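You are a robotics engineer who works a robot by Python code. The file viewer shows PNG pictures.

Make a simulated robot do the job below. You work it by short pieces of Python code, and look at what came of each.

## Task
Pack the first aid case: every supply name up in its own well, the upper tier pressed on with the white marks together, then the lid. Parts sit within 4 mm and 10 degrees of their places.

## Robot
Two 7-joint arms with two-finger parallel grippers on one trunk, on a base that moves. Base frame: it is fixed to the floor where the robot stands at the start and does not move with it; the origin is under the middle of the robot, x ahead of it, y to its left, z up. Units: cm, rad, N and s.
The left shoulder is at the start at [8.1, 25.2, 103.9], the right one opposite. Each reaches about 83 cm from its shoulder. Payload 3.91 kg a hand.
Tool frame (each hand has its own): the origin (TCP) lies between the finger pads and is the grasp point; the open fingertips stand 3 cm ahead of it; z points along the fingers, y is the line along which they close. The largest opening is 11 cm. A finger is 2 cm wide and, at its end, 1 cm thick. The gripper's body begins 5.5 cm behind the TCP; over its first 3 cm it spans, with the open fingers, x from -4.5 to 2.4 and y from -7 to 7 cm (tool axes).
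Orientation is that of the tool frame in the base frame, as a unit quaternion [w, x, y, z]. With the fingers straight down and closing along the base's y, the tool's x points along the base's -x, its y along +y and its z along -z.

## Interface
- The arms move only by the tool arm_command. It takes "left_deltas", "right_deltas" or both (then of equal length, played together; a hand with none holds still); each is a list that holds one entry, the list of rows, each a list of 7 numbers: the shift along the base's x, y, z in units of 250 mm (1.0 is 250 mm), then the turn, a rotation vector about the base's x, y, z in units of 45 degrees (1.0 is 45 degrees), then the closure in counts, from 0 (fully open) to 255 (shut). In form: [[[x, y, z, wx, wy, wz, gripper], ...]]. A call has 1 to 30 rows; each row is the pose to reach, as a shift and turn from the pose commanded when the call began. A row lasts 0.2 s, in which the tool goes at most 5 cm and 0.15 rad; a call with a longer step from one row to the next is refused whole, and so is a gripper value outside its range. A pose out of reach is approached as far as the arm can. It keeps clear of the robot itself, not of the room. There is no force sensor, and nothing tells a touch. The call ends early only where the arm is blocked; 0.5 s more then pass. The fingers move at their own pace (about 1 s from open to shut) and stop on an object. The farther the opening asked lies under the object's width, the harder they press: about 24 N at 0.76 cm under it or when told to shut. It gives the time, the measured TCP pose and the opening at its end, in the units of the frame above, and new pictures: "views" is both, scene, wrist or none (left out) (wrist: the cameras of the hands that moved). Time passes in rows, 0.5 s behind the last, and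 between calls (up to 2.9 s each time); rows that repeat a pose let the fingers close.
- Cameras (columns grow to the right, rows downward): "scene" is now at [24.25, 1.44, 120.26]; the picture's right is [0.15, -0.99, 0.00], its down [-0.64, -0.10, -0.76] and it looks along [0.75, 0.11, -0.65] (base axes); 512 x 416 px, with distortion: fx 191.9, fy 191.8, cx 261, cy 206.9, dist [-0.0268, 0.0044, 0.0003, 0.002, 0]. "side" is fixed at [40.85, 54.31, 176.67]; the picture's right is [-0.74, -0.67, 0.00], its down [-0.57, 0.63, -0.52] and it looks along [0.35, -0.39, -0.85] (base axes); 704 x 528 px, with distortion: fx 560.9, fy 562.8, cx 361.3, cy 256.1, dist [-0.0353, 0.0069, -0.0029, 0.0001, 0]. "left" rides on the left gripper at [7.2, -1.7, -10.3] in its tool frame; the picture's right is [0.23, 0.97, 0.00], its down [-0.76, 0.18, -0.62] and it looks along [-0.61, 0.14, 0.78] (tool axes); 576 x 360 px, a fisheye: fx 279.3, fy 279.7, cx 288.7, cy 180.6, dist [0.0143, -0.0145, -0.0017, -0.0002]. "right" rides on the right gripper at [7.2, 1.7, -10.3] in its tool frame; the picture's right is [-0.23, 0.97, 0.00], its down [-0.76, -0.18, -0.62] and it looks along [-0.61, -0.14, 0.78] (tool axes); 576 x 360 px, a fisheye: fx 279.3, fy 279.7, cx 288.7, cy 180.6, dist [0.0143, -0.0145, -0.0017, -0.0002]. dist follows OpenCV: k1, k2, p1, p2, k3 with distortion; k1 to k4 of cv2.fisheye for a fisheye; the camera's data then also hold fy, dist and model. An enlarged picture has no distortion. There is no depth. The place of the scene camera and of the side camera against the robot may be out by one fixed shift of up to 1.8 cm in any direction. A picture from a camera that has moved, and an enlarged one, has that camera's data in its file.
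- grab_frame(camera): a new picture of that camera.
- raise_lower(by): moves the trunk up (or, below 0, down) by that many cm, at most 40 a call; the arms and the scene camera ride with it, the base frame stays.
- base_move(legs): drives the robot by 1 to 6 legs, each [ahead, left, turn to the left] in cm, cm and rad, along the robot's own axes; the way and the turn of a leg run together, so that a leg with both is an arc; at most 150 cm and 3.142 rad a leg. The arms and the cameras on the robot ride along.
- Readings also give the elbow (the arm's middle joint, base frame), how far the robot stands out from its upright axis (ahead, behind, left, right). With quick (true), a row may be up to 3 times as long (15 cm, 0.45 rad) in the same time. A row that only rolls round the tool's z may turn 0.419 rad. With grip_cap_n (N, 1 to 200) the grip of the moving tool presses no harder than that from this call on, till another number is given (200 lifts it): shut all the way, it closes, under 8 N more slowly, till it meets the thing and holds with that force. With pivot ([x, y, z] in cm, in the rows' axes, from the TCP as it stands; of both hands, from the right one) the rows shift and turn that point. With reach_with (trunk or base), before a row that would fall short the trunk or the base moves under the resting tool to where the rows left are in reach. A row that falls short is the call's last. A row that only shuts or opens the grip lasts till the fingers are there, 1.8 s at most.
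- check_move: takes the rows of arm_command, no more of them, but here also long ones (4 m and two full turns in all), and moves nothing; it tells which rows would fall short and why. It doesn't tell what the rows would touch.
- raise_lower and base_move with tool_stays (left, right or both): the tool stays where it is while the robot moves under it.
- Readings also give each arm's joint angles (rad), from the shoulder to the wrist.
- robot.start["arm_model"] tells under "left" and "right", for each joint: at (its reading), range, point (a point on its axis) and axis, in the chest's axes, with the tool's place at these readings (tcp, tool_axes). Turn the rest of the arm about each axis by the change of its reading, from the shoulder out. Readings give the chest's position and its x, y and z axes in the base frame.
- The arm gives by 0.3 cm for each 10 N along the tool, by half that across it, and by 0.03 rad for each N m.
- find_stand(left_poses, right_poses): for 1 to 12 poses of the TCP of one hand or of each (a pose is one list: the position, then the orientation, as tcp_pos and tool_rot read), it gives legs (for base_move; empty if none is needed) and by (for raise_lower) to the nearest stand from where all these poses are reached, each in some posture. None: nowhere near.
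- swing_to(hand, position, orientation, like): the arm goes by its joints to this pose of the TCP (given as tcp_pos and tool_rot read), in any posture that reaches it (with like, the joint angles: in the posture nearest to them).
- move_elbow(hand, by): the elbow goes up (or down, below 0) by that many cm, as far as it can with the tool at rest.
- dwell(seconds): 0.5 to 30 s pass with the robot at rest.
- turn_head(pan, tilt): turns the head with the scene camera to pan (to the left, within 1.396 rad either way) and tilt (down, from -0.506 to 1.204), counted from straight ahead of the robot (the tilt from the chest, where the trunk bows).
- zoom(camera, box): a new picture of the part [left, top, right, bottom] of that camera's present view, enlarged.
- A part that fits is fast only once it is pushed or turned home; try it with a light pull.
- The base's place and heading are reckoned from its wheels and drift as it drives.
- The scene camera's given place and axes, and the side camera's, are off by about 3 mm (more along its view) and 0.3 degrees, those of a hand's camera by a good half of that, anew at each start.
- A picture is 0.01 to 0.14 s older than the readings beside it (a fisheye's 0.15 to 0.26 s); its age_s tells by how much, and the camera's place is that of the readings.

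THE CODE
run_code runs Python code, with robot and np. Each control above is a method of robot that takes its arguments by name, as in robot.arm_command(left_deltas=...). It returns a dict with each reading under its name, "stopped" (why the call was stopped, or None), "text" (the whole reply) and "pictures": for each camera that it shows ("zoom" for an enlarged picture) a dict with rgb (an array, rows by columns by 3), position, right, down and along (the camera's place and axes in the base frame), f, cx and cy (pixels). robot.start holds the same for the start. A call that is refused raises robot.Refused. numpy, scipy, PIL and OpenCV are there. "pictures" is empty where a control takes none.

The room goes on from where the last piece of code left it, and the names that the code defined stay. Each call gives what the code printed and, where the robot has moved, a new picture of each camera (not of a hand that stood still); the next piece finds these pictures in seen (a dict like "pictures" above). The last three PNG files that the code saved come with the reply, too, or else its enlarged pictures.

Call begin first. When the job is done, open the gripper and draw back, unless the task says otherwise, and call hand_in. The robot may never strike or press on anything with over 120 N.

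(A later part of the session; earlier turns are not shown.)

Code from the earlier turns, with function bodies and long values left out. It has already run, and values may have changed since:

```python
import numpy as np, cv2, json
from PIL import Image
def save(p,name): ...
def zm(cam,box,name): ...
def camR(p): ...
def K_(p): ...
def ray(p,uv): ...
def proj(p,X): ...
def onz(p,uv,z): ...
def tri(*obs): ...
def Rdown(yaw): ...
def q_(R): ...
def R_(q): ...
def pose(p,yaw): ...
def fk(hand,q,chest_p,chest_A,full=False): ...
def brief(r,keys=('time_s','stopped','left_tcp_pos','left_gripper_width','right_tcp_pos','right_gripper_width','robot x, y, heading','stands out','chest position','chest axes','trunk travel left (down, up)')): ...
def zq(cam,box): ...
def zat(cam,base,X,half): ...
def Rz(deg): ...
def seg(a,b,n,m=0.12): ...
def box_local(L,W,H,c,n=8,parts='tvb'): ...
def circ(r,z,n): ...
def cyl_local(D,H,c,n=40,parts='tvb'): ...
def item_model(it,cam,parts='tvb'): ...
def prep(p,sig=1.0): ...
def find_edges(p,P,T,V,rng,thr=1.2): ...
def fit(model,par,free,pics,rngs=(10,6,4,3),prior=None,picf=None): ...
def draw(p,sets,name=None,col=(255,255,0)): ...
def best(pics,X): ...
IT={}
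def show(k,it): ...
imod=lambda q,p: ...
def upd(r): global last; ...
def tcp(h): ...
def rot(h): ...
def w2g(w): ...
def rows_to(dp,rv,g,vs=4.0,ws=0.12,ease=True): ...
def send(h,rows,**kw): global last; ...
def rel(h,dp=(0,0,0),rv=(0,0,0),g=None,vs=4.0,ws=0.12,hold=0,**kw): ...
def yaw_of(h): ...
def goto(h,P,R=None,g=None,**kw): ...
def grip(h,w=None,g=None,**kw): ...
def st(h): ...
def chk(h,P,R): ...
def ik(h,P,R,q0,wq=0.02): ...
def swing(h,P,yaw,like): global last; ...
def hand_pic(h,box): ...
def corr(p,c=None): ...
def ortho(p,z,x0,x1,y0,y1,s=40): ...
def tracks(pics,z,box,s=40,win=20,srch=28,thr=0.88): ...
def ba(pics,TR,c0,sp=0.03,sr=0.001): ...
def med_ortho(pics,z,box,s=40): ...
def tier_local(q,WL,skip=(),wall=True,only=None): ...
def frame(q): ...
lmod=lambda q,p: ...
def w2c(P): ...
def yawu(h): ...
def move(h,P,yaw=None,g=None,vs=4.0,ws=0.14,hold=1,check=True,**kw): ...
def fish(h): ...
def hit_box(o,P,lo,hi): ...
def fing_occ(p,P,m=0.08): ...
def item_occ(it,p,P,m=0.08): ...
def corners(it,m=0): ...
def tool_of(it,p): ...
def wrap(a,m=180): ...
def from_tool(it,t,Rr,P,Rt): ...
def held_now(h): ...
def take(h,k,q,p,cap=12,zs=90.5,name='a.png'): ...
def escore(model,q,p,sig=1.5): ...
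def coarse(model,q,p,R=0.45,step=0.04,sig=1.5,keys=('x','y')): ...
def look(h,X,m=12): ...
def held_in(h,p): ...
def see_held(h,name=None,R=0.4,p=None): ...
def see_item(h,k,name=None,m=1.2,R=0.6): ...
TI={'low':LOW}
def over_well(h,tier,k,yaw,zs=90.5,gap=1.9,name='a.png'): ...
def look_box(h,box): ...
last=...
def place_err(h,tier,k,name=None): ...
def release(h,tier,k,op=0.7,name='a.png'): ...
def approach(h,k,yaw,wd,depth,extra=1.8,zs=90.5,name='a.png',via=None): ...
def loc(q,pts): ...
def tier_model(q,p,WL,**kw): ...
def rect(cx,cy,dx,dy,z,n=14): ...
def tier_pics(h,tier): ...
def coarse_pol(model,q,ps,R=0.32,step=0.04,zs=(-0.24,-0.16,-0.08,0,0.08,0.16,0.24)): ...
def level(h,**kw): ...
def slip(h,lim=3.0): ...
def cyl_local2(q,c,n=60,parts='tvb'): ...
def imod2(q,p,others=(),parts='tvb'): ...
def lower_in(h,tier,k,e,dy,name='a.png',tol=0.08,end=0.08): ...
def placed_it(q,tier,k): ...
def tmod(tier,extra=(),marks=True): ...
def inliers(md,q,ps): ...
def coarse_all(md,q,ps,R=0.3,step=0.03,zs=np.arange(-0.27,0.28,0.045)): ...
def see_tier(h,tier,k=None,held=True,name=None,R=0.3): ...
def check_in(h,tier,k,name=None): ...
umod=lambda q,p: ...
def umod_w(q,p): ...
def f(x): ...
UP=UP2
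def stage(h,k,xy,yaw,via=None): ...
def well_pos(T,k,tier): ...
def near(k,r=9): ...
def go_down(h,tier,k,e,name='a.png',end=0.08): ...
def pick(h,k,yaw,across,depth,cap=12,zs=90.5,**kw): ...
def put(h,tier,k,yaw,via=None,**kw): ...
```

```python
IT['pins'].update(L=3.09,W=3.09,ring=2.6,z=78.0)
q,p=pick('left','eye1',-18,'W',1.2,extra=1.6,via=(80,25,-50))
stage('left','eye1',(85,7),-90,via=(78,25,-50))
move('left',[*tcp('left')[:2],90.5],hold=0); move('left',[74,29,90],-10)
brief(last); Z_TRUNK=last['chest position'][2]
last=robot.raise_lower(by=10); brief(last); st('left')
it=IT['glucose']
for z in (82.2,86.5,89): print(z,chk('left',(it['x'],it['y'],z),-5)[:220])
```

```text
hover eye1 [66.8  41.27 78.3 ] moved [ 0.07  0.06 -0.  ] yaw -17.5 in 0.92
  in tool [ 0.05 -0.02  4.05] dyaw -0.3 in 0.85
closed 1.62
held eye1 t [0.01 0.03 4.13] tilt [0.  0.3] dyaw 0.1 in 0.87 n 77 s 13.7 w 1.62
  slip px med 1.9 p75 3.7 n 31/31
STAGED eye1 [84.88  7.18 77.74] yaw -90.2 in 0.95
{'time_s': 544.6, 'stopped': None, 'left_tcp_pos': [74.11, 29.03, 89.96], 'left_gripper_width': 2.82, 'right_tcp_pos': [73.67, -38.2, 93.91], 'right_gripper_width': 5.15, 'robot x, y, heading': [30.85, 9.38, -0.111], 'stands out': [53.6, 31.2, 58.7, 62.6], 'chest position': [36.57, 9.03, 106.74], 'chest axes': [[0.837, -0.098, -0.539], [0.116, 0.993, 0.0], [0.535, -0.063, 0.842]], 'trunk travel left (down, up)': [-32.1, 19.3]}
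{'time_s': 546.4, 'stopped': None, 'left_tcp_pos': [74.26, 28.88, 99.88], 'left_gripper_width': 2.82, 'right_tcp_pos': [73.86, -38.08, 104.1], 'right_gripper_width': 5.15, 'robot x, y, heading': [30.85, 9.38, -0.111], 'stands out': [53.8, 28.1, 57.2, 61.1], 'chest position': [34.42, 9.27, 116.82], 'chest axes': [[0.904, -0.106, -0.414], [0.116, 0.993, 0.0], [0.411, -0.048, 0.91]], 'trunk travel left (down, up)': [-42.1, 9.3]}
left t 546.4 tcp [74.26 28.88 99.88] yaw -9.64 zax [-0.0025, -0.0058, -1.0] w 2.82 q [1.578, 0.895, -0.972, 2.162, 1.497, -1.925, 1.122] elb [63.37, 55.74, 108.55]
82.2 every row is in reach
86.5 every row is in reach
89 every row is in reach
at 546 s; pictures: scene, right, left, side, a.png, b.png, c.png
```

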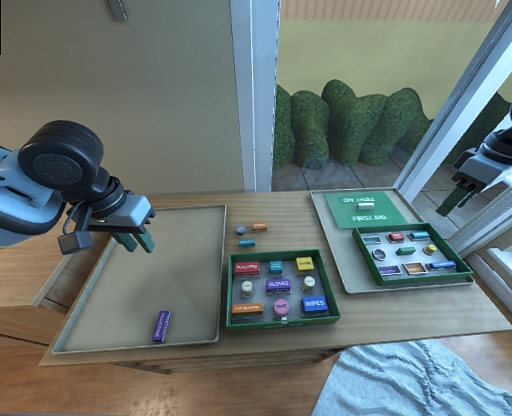

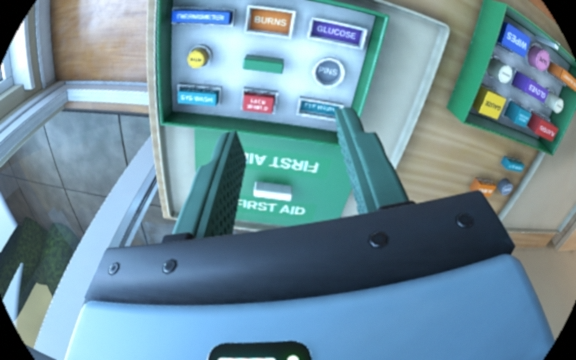

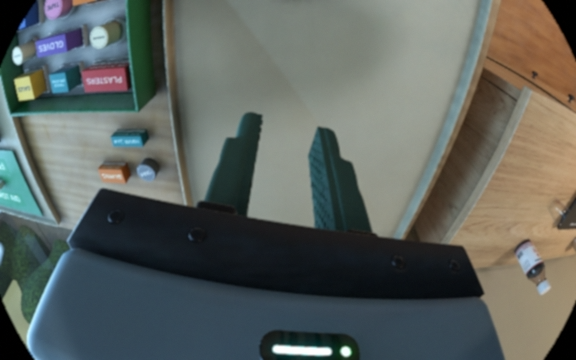

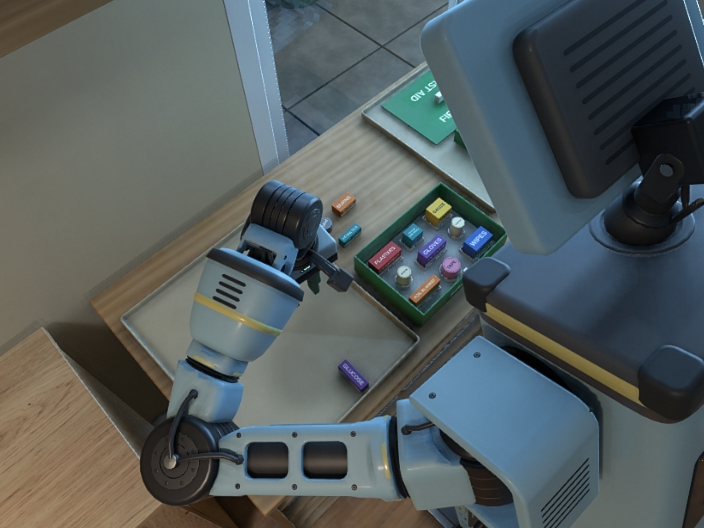

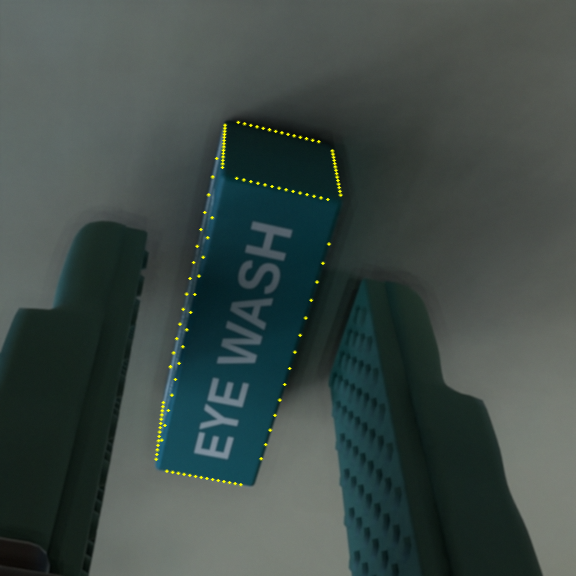

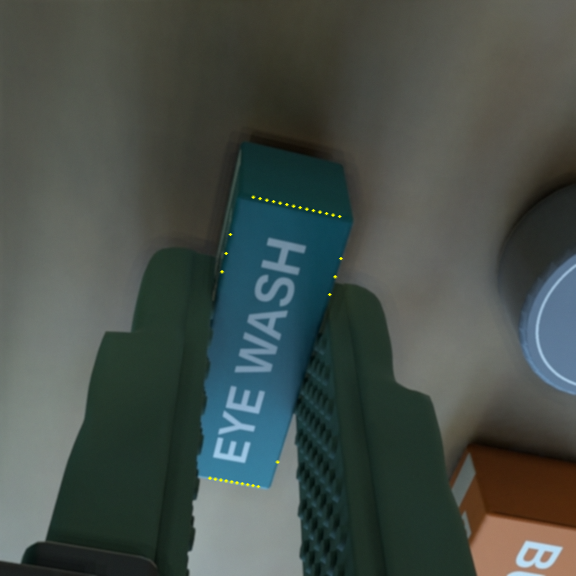

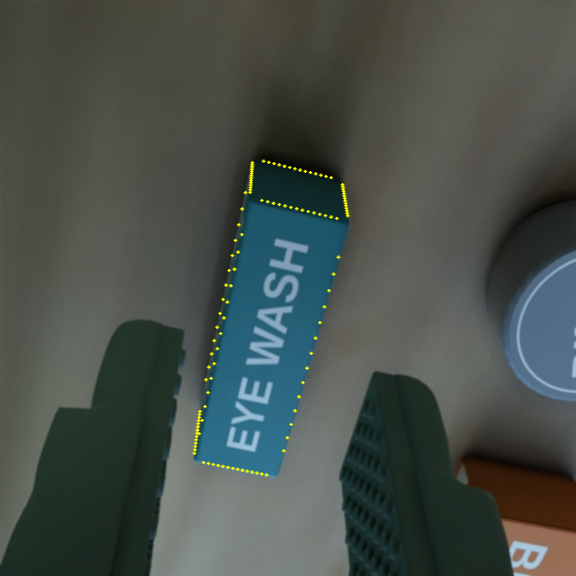

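```python
move('left',[70,29,90],-5,hold=0)
q,p=pick('left','glucose',-5,'W',1.1,extra=1.6,zs=88.5)
move('left',[76,29,92],-20,hold=0); move('left',[76,29,101],-20)
print(tcp('left'),tcp('right'))
last=robot.raise_lower(by=Z_TRUNK-last['chest position'][2]); brief(last)
assert tcp('left')[2]>89 and tcp('right')[2]>89
stage('left','glucose',(84.7,-2.5),-90,via=(80,15,-70))
move('left',[*tcp('left')[:2],91],hold=0); move('left',[76,40,95],-20)
```

```text
hover glucose [63.74 28.82 78.21] moved [ 0.04 -0.26 -0.09] yaw -5.1 in 0.97
  in tool [-0.08  0.01  4.06] dyaw -0.2 in 0.91
  in tool [-0.07 -0.01  3.88] dyaw -0.1 in 0.94
closed 1.89
held glucose t [-0.11  0.05  3.89] tilt [ 0.5 -0. ] dyaw 0.3 in 0.86 n 83 s 14.0 w 1.89
[ 75.74  29.17 101.15] [ 73.78 -38.08 104.19]
{'time_s': 559.0, 'stopped': None, 'left_tcp_pos': [76.11, 29.27, 90.95], 'left_gripper_width': 1.89, 'right_tcp_pos': [73.79, -38.0, 93.94], 'right_gripper_width': 5.15, 'robot x, y, heading': [30.85, 9.38, -0.111], 'stands out': [53.8, 31.2, 56.9, 62.1], 'chest position': [36.49, 9.05, 106.72], 'chest axes': [[0.837, -0.098, -0.538], [0.116, 0.993, 0.0], [0.534, -0.062, 0.843]], 'trunk travel left (down, up)': [-31.8, 19.6]}
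  slip px med 0.8 p75 0.9 n 36/36
STAGED glucose [85.14 -2.56 77.81] yaw -89.8 in 0.80
at 570 s; pictures: scene, right, left, side, a.png, b.png, c.png
```

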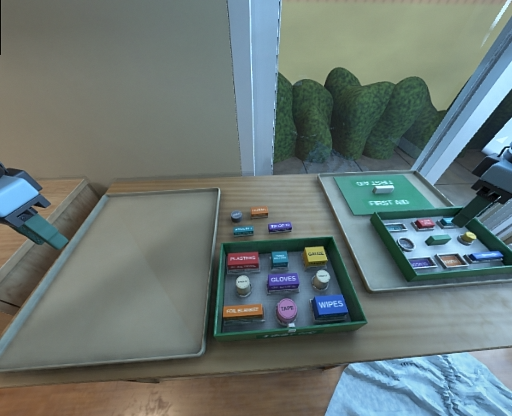

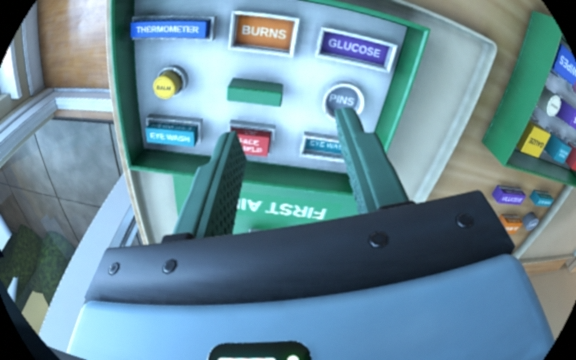

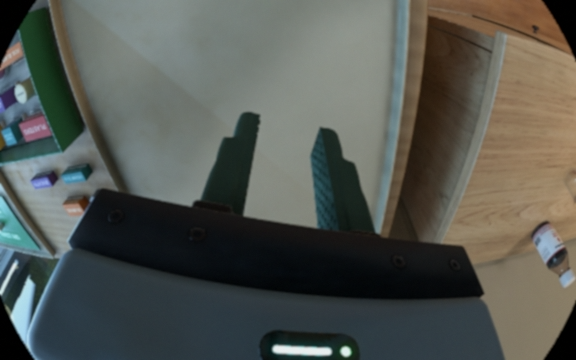

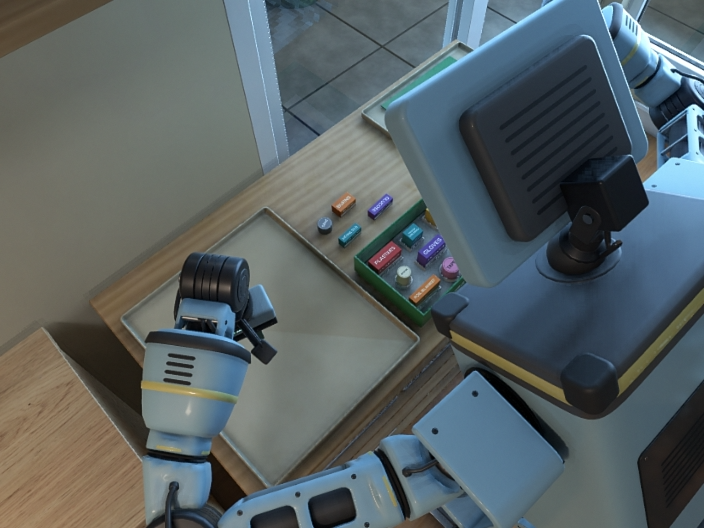

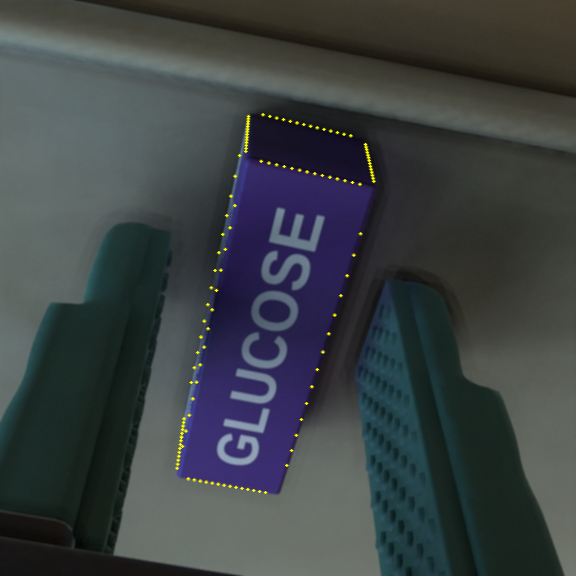

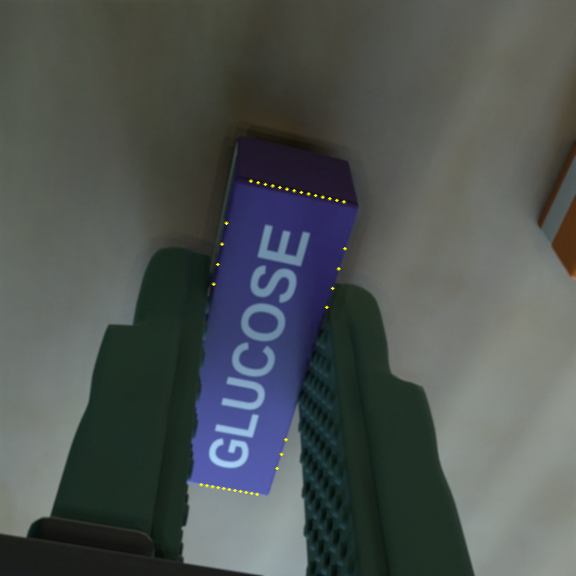

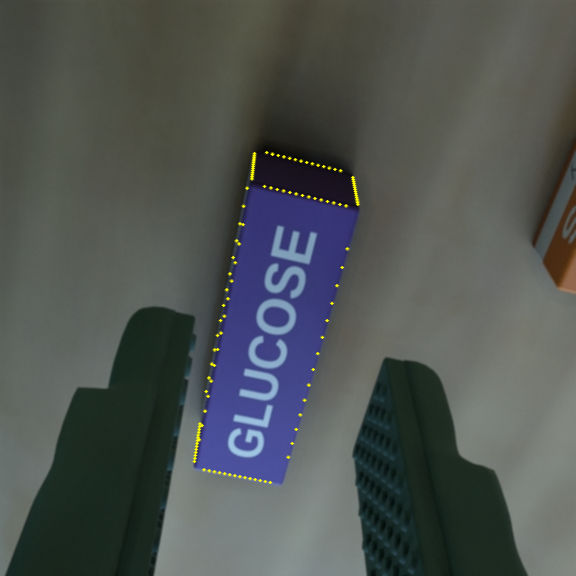

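```python
for k in ('glucose','eye1','burns','pins'): IT[k]['z']=77.93
q,p=pick('right','glucose',90,'W',1.0,extra=1.6,zs=89.5,via=(80,-25,60))
put('right','up','glucose',87.97,via=(82,-22,88),end=0.14)
```

```text
hover glucose [85.03 -2.66 77.84] moved [-0.11 -0.1  -0.09] yaw -89.6 in 0.89
  in tool [-0.06 -0.05  3.99] dyaw 0.3 in 0.97
closed 1.9
held glucose t [-0.04  0.02  3.98] tilt [-1.3  0.1] dyaw -0.1 in 0.90 n 82 s 14.0 w 1.9
  err [-0.43 -0.21 -3.71] dyaw -0.22 tilt 0.1 -1.4 | tier 75.54 -40.68 78.97 -2.31 in 0.95 n 452 s 7.5
  err [ 0.04  0.1  -2.02] dyaw -0.25 tilt 0.2 -1.4 | tier 75.59 -40.67 78.97 -2.31 in 0.97 n 408 s 7.6
  err [-0.05  0.04 -1.36] dyaw 0.30 tilt 0.1 -1.4 | tier 75.42 -40.81 79.01 -2.27 in 0.95 n 382 s 7.7
  err [ 0.03 -0.08 -0.59] dyaw 0.28 tilt 0.2 -1.5 | tier 75.54 -40.86 78.97 -2.29 in 0.98 n 367 s 7.5
  slip px med 1.1 p75 4.2 n 35/35
  err [-0.01  0.03 -0.33] dyaw 0.30 tilt 0.2 -1.4 | tier 75.49 -40.79 78.79 -2.26 in 0.96 n 360 s 7.4
  slip px med 1.2 p75 4.2 n 35/35
at 586 s; pictures: scene, right, side, a.png, b.png
```

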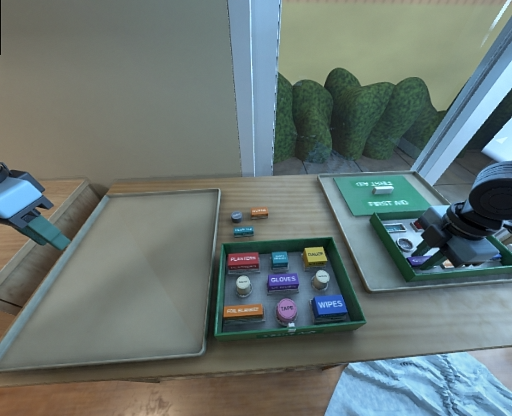

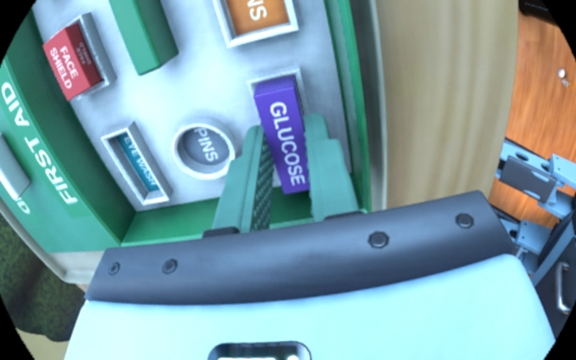

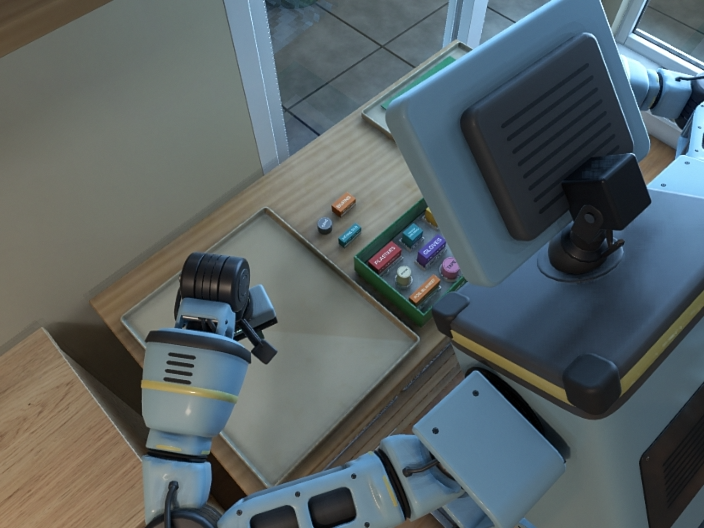

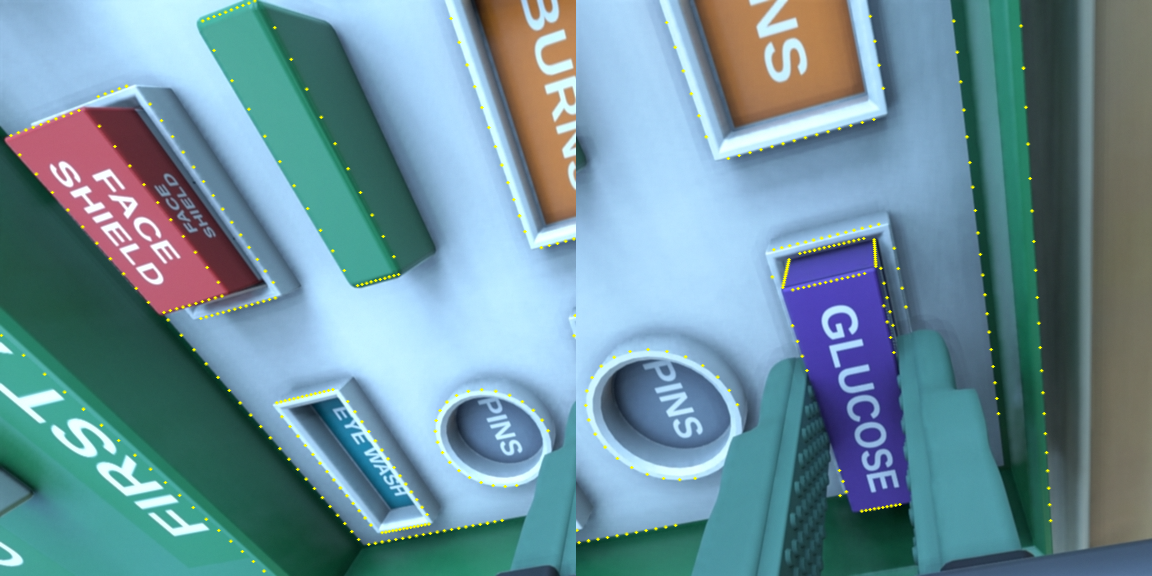

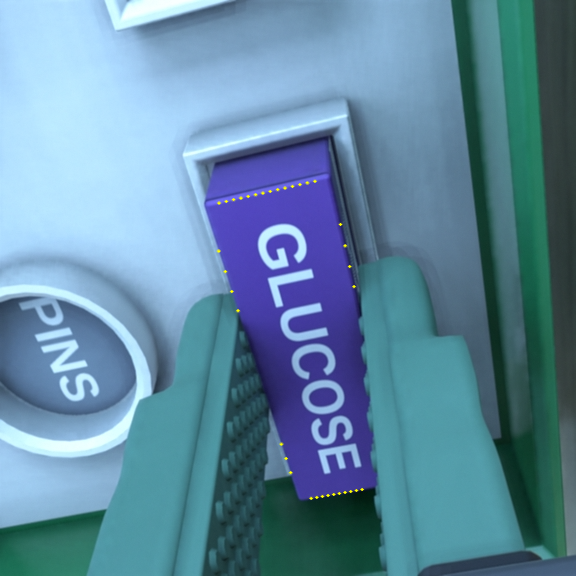

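```python
UP.update(x=75.53,y=-40.75,z=78.95,yaw=-2.28)
rel('right',(0,0,-0.15),hold=0)
q=release('right','up','glucose',name='c.png')
q,p=pick('right','eye1',90,'W',1.05,extra=1.6,zs=89.5,via=(80,-22,88))
put('right','up','eye1',87.72,via=(82,-22,88),end=0.1)
```

```text
SEATED? glucose off [ 0.03  0.03 -0.08] dyaw 0.0 in 1.00 tier in 0.96
hover eye1 [84.83  7.14 77.93] moved [-0.05 -0.03 -0.  ] yaw -90.1 in 0.99
  in tool [ 0.23 -0.06  4.22] dyaw 0.1 in 0.94
  in tool [-0.04  0.06  3.99] dyaw 0.3 in 0.94
closed 1.61
held eye1 t [-0.02  0.02  3.97] tilt [-1.2  0.2] dyaw -0.0 in 0.92 n 78 s 14.0 w 1.61
  err [-0.18 -0.24 -3.89] dyaw 0.17 tilt -0.0 -1.1 | tier 75.51 -40.75 79.04 -2.08 in 0.90 n 320 s 6.7
  err [-0.13  0.21 -1.99] dyaw 0.60 tilt 0.0 -1.1 | tier 75.46 -40.72 78.94 -1.64 in 0.96 n 351 s 6.6
  err [-0.18 -0.03 -1.28] dyaw 0.09 tilt 0.0 -1.0 | tier 75.43 -40.70 79.01 -1.69 in 0.96 n 332 s 6.6
  err [-0.06  0.04 -1.37] dyaw 0.06 tilt -0.0 -1.0 | tier 75.46 -40.67 79.03 -1.65 in 0.95 n 333 s 6.5
  err [-0.06  0.04 -0.57] dyaw 0.08 tilt -0.1 -1.0 | tier 75.33 -40.81 78.95 -1.72 in 0.91 n 291 s 6.4
  slip px med 0.5 p75 0.7 n 31/31
  err [-0.06  0.05 -0.13] dyaw 0.04 tilt 0.2 -1.1 | tier 75.44 -40.58 78.97 -1.74 in 0.92 n 287 s 6.5
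  slip px med 0.5 p75 0.7 n 31/31
at 608 s; pictures: scene, right, side, c.png, a.png, b.png
```

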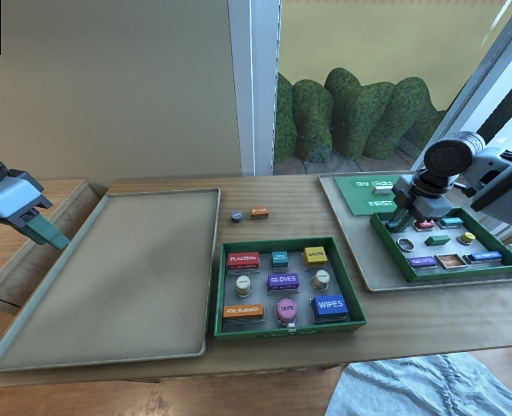

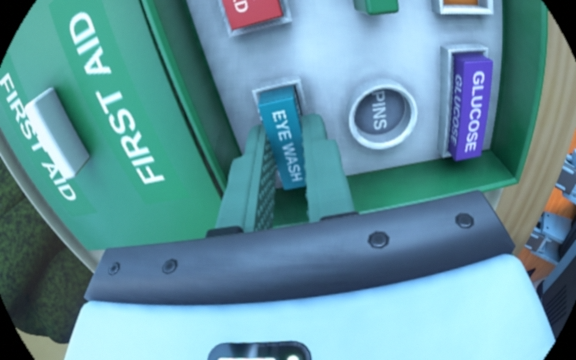

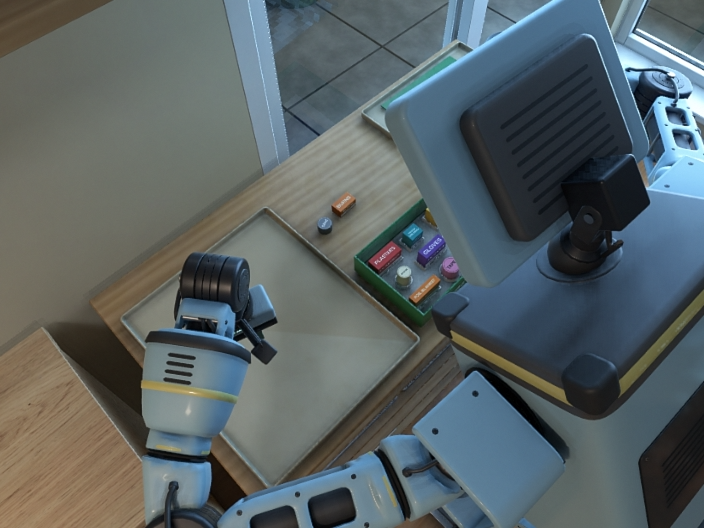

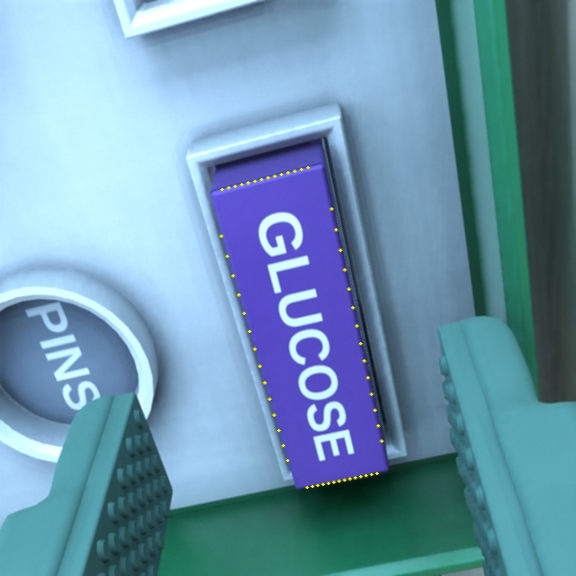

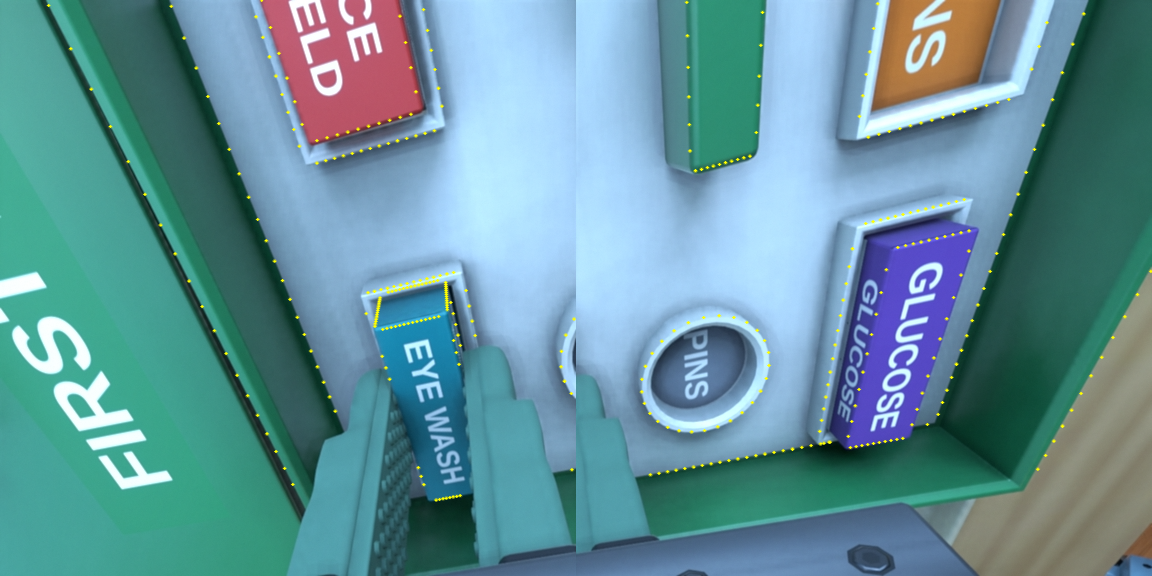

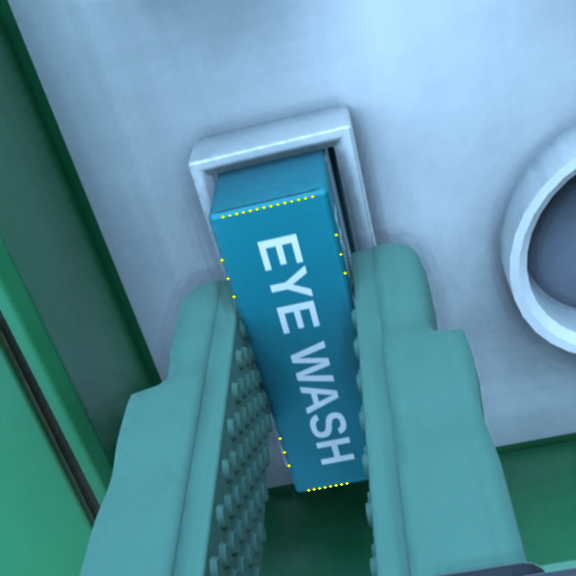

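```python
UP.update(x=75.43,y=-40.7,z=78.97,yaw=-1.7)
q=release('right','up','eye1',name='c.png')
q,p=pick('right','burns',90,'W',1.05,extra=1.6,zs=89.5,via=(80,-22,88))
put('right','up','burns',-91.7,via=(80,-25,0),end=0.12)
```

```text
SEATED? eye1 off [-0.06 -0.01 -0.12] dyaw 0.2 in 0.86 tier in 0.98
hover burns [91.07  2.32 78.09] moved [-0.07 -0.08  0.16] yaw -90.1 in 0.83
  in tool [ 0.02 -0.01  3.99] dyaw -0.3 in 0.86
  in tool [ 0.04 -0.02  4.1 ] dyaw -0.4 in 0.82
closed 2.64
held burns t [-0.02  0.    4.4 ] tilt [-1.1  0.9] dyaw -0.5 in 0.93 n 82 s 11.5 w 2.64
  err [ 0.43  0.08 -3.95] dyaw -0.03 tilt 1.0 -1.0 | tier 75.63 -40.74 79.03 -2.02 in 0.87 n 415 s 5.9
  err [-0.09 -0.1  -1.97] dyaw 0.17 tilt 1.1 -0.9 | tier 75.59 -40.80 78.85 -1.91 in 0.86 n 364 s 5.1
  err [-0.02  0.04 -1.21] dyaw -0.41 tilt 1.1 -1.0 | tier 75.53 -40.49 78.91 -2.37 in 0.92 n 365 s 5.6
  err [-0.02 -0.03 -0.86] dyaw 0.08 tilt 0.9 -0.8 | tier 75.73 -40.82 78.87 -1.99 in 0.88 n 323 s 5.1
Traceback (most recent call last):
  File "code78", line 5, in <module>
    put('right','up','burns',-91.7,via=(80,-25,0),end=0.12)
    ~~~^^^^^^^^^^^^^^^^^^^^^^^^^^^^^^^^^^^^^^^^^^^^^^^^^^^^
  File "code71", line 7, in put
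    e,dy,T,p=lower_in(h,tier,k,e,dy,**kw); assert abs(e[2])<0.4
             ~~~~~~~~^^^^^^^^^^^^^^^^^^^^
  File "code54", line 15, in lower_in
    return go_down(h,tier,k,e,name,end)
  File "code69", line 6, in go_down
    assert e[2]>-0.85 and np.hypot(e[0],e[1])<0.25
           ^^^^^^^^^^^^^^^^^^^^^^^^^^^^^^^^^^^^^^^
AssertionError
at 631 s; pictures: scene, right, side, c.png, b.png, a.png
```

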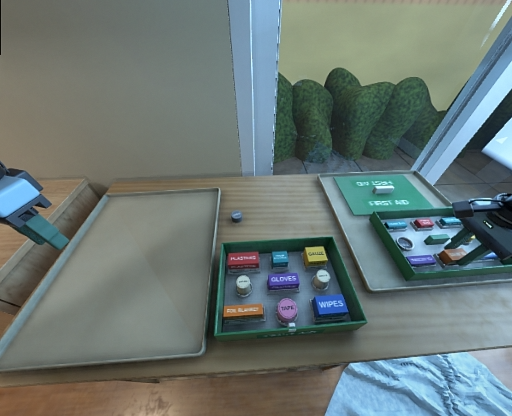

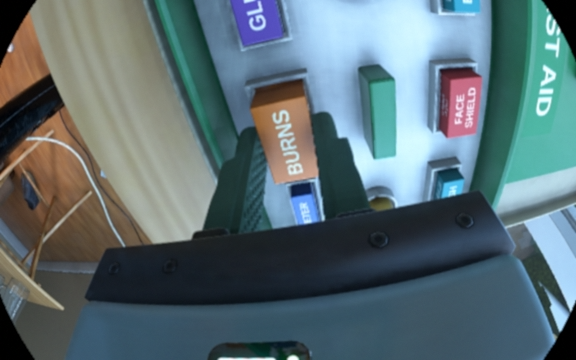

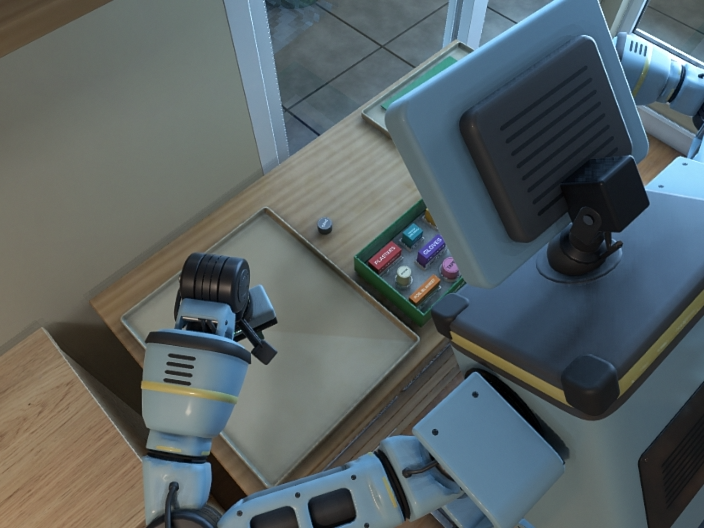

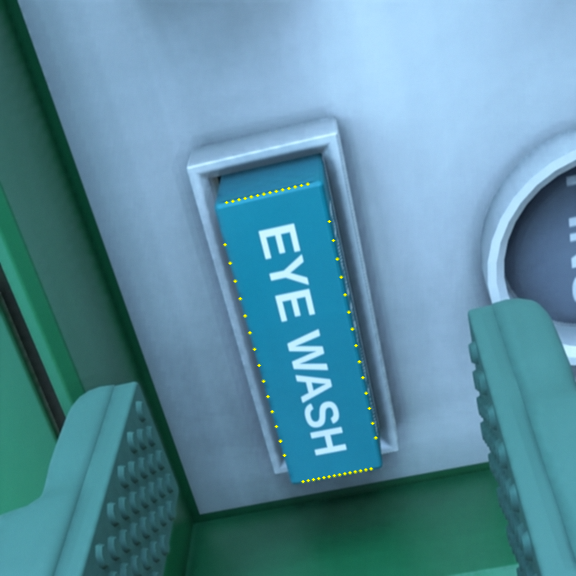

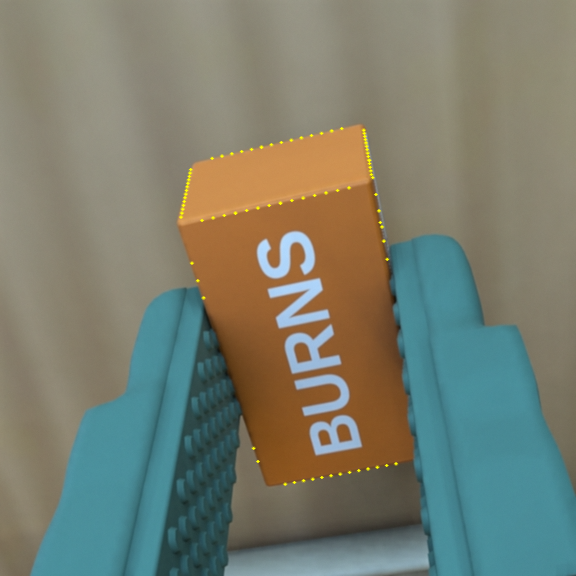

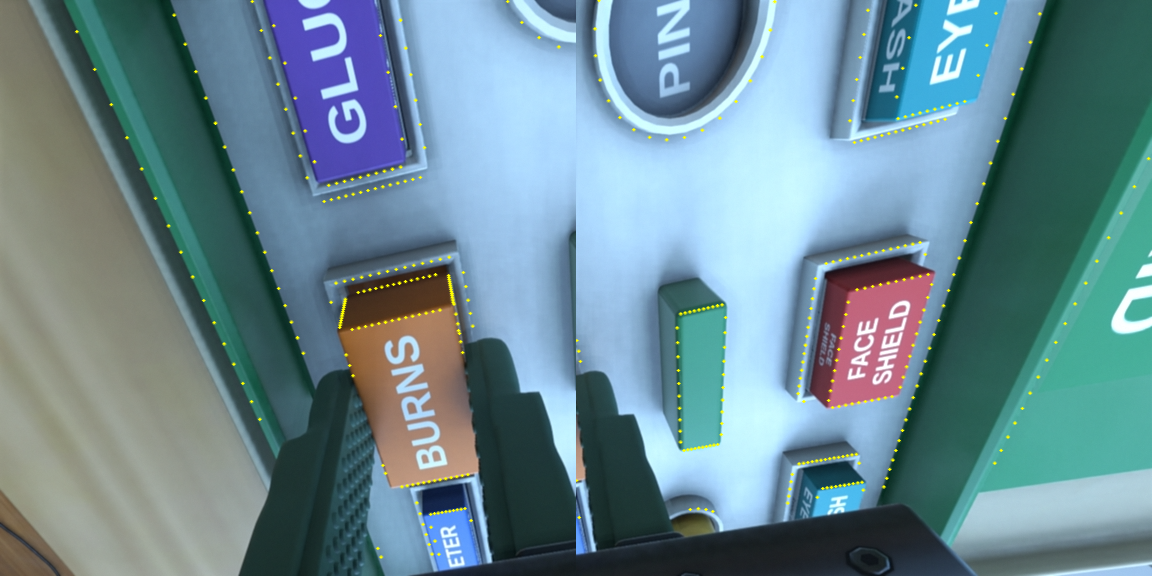

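```python
def see_tier(h,tier,k=None,held=True,name=None,R=0.3,yaws=(-0.7,-0.35,0,0.35,0.7)):
    T=TI[tier]; ps=tier_pics(h,tier); p=ps[0]; ex=[held_in(h,p)] if held else []
    md=tmod(tier,ex); q,s=max((coarse_all(md,dict(T,yaw=T['yaw']+a),ps,R=R) for a in yaws),key=lambda a:a[1])
    q=fit(md,q,['x','y','z','yaw','rx','ry'],ps,rngs=(3,2,2),prior={'rx':0.06,'ry':0.06,'z':0.05,'yaw':0.15}); q['_s']=s
    if name: Image.fromarray(np.hstack([draw(a,[md(q,a)]+[imod2(e,a) for e in ex]) for a in ps])).save(name)
    return q,p
UP.update(x=75.53,y=-40.65,yaw=-2.1)
e,dy,T,p=place_err('right','up','burns','a.png'); print(T['rx'],T['ry']); slip('right',lim=20); st('right')
```

```text
err [-0.06  0.11 -0.79] dyaw -0.42 tilt 0.9 -0.8 | tier 75.70 -40.72 78.94 -2.49 in 0.92 n 351 s 7.4
-0.21145859637818193 0.009262439935281575
  slip px med 0.6 p75 0.8 n 35/35
right t 630.6 tcp [ 70.54 -40.45  84.13] yaw -91.46 zax [-0.0, -0.0028, -1.0] w 2.64 q [1.782, 1.365, -1.227, 1.873, 1.496, -1.585, 1.976] elb [41.06, -48.76, 103.16]
at 631 s; pictures: a.png, b.png
```

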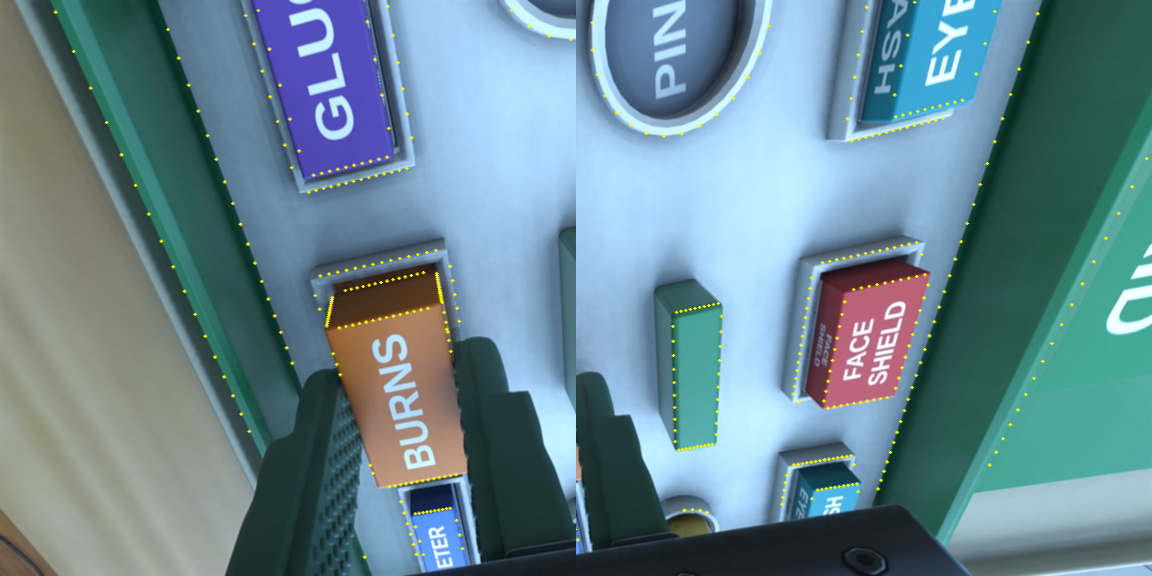

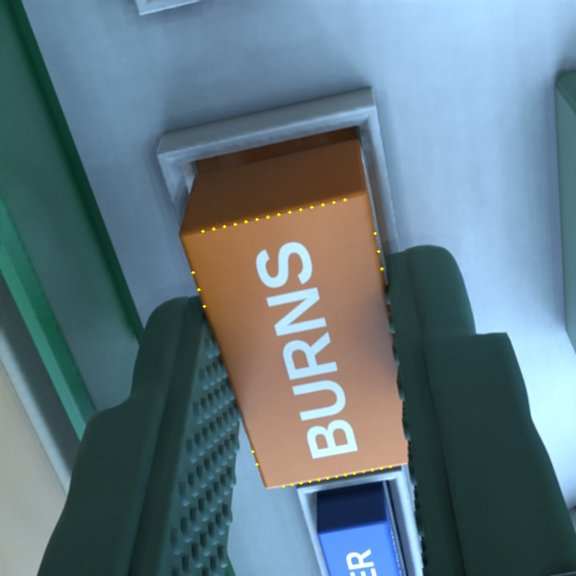

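```python
rel('right',(e[0],e[1],0.3),(0,0,np.radians(dy)),hold=2); e,dy,T,p=place_err('right','up','burns')
e,dy,T,p=lower_in('right','up','burns',e,dy,end=0.12)
```

```text
err [ 0.05 -0.01 -0.71] dyaw 0.18 tilt 0.9 -1.4 | tier 75.57 -40.72 79.05 -2.59 in 0.91 n 361 s 7.3
  err [-0.08  0.02 -0.8 ] dyaw 0.14 tilt 0.9 -1.4 | tier 75.58 -40.60 79.04 -2.46 in 0.91 n 349 s 7.4
  err [ 0.02  0.01 -0.64] dyaw 0.15 tilt 0.9 -1.3 | tier 75.59 -40.52 78.87 -2.50 in 0.92 n 358 s 7.5
  slip px med 1.2 p75 1.4 n 35/35
  err [ 0.03 -0.03 -0.13] dyaw 0.12 tilt 0.9 -1.3 | tier 75.76 -40.70 78.87 -2.52 in 0.93 n 331 s 7.3
  slip px med 1.2 p75 1.5 n 35/35
at 633 s; pictures: scene, right, side, a.png, b.png
```

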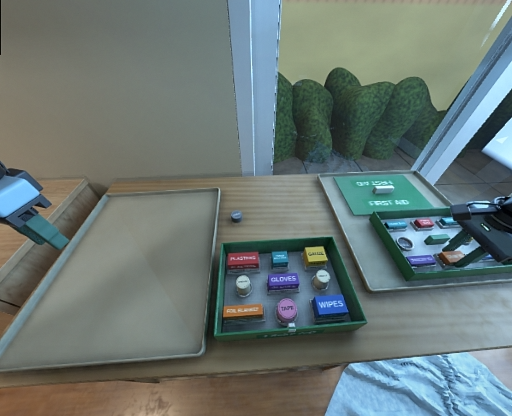

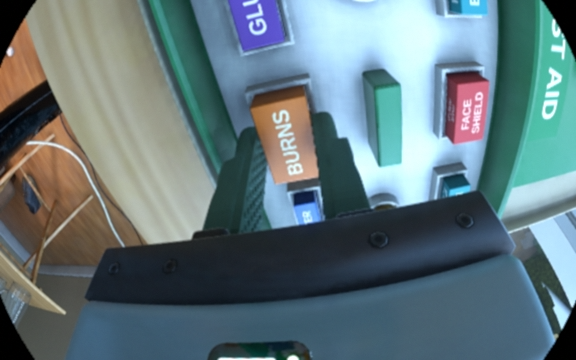

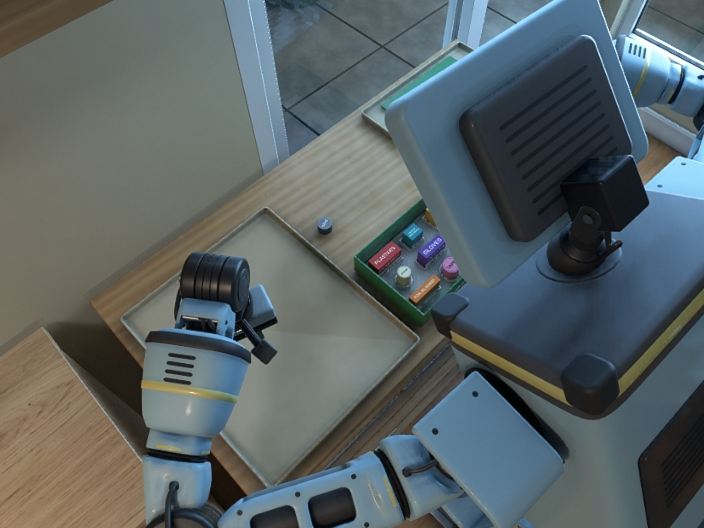

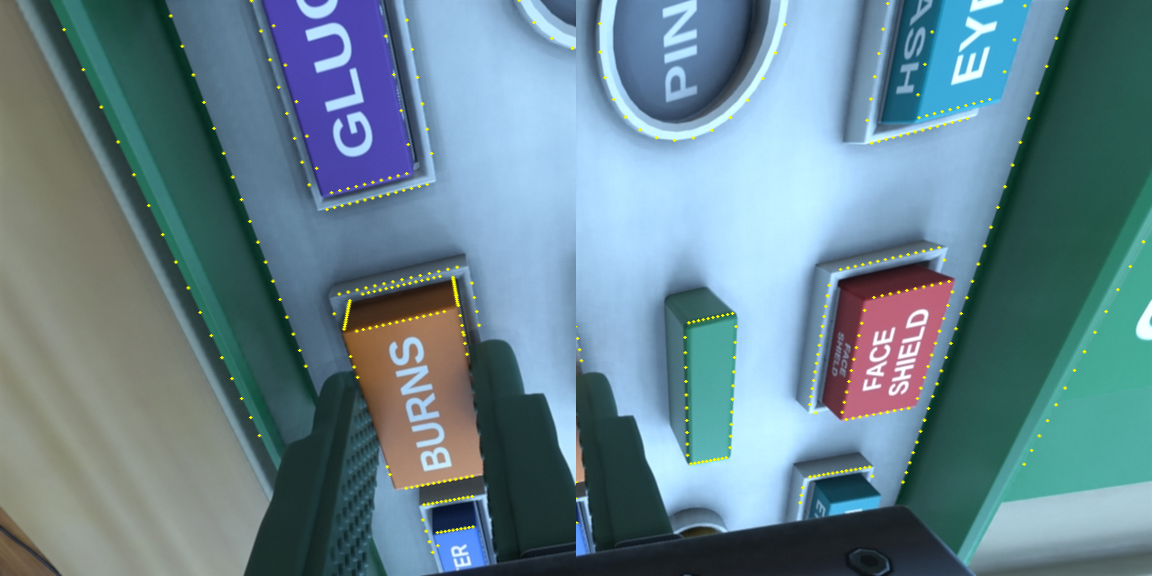

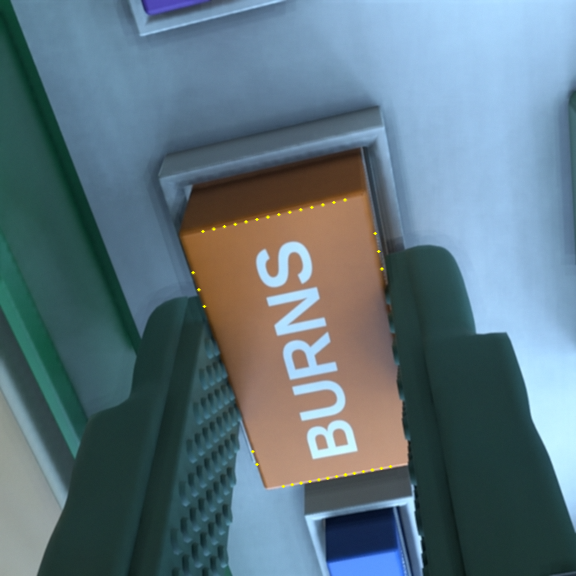

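```python
q=release('right','up','burns',name='c.png')
q,p=pick('right','pins',108,'W',1.0,extra=1.6,zs=89,via=(80,-22,20))
put('right','up','pins',87.9,via=(82,-22,88),end=0.12)
```

```text
SEATED? burns off [-0.07 -0.12 -0.23] dyaw 0.5 in 0.95 tier in 0.95
hover pins [90.39  8.88 77.94] moved [ 0.02 -0.22  0.01] yaw -89.8 in 0.85
  in tool [ 0.02 -0.02  3.91] dyaw -18.1 in 0.75
closed 3.01
held pins t [0.02 0.03 3.99] tilt [-0.8  1.1] dyaw -17.9 in 0.91 n 120 s 13.2 w 3.01
  err [ 0.23  0.25 -3.87] dyaw 0.00 tilt 1.3 -0.3 | tier 75.67 -40.49 78.95 -2.47 in 0.95 n 390 s 6.9
  err [ 0.03 -0.23 -1.99] dyaw 0.00 tilt 1.3 -0.3 | tier 75.67 -40.59 79.11 -2.56 in 0.95 n 358 s 6.7
  err [ 0.06  0.13 -1.3 ] dyaw 0.00 tilt 1.3 -0.2 | tier 75.75 -40.61 79.02 -2.55 in 0.94 n 352 s 6.6
  err [ 0.04 -0.02 -1.32] dyaw 0.00 tilt 1.3 -0.4 | tier 75.60 -40.67 78.97 -2.48 in 0.91 n 352 s 6.7
  err [ 0.02 -0.01 -0.6 ] dyaw 0.00 tilt 1.3 -0.4 | tier 75.73 -40.72 78.73 -2.48 in 0.90 n 330 s 6.7
  slip px med 0.8 p75 1.2 n 86/86
  err [-0.03  0.03 -0.11] dyaw 0.00 tilt 1.3 -0.4 | tier 75.71 -40.58 79.08 -2.54 in 0.90 n 329 s 6.5
  slip px med 0.9 p75 1.5 n 86/86
at 657 s; pictures: scene, right, side, c.png, a.png, b.png
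```

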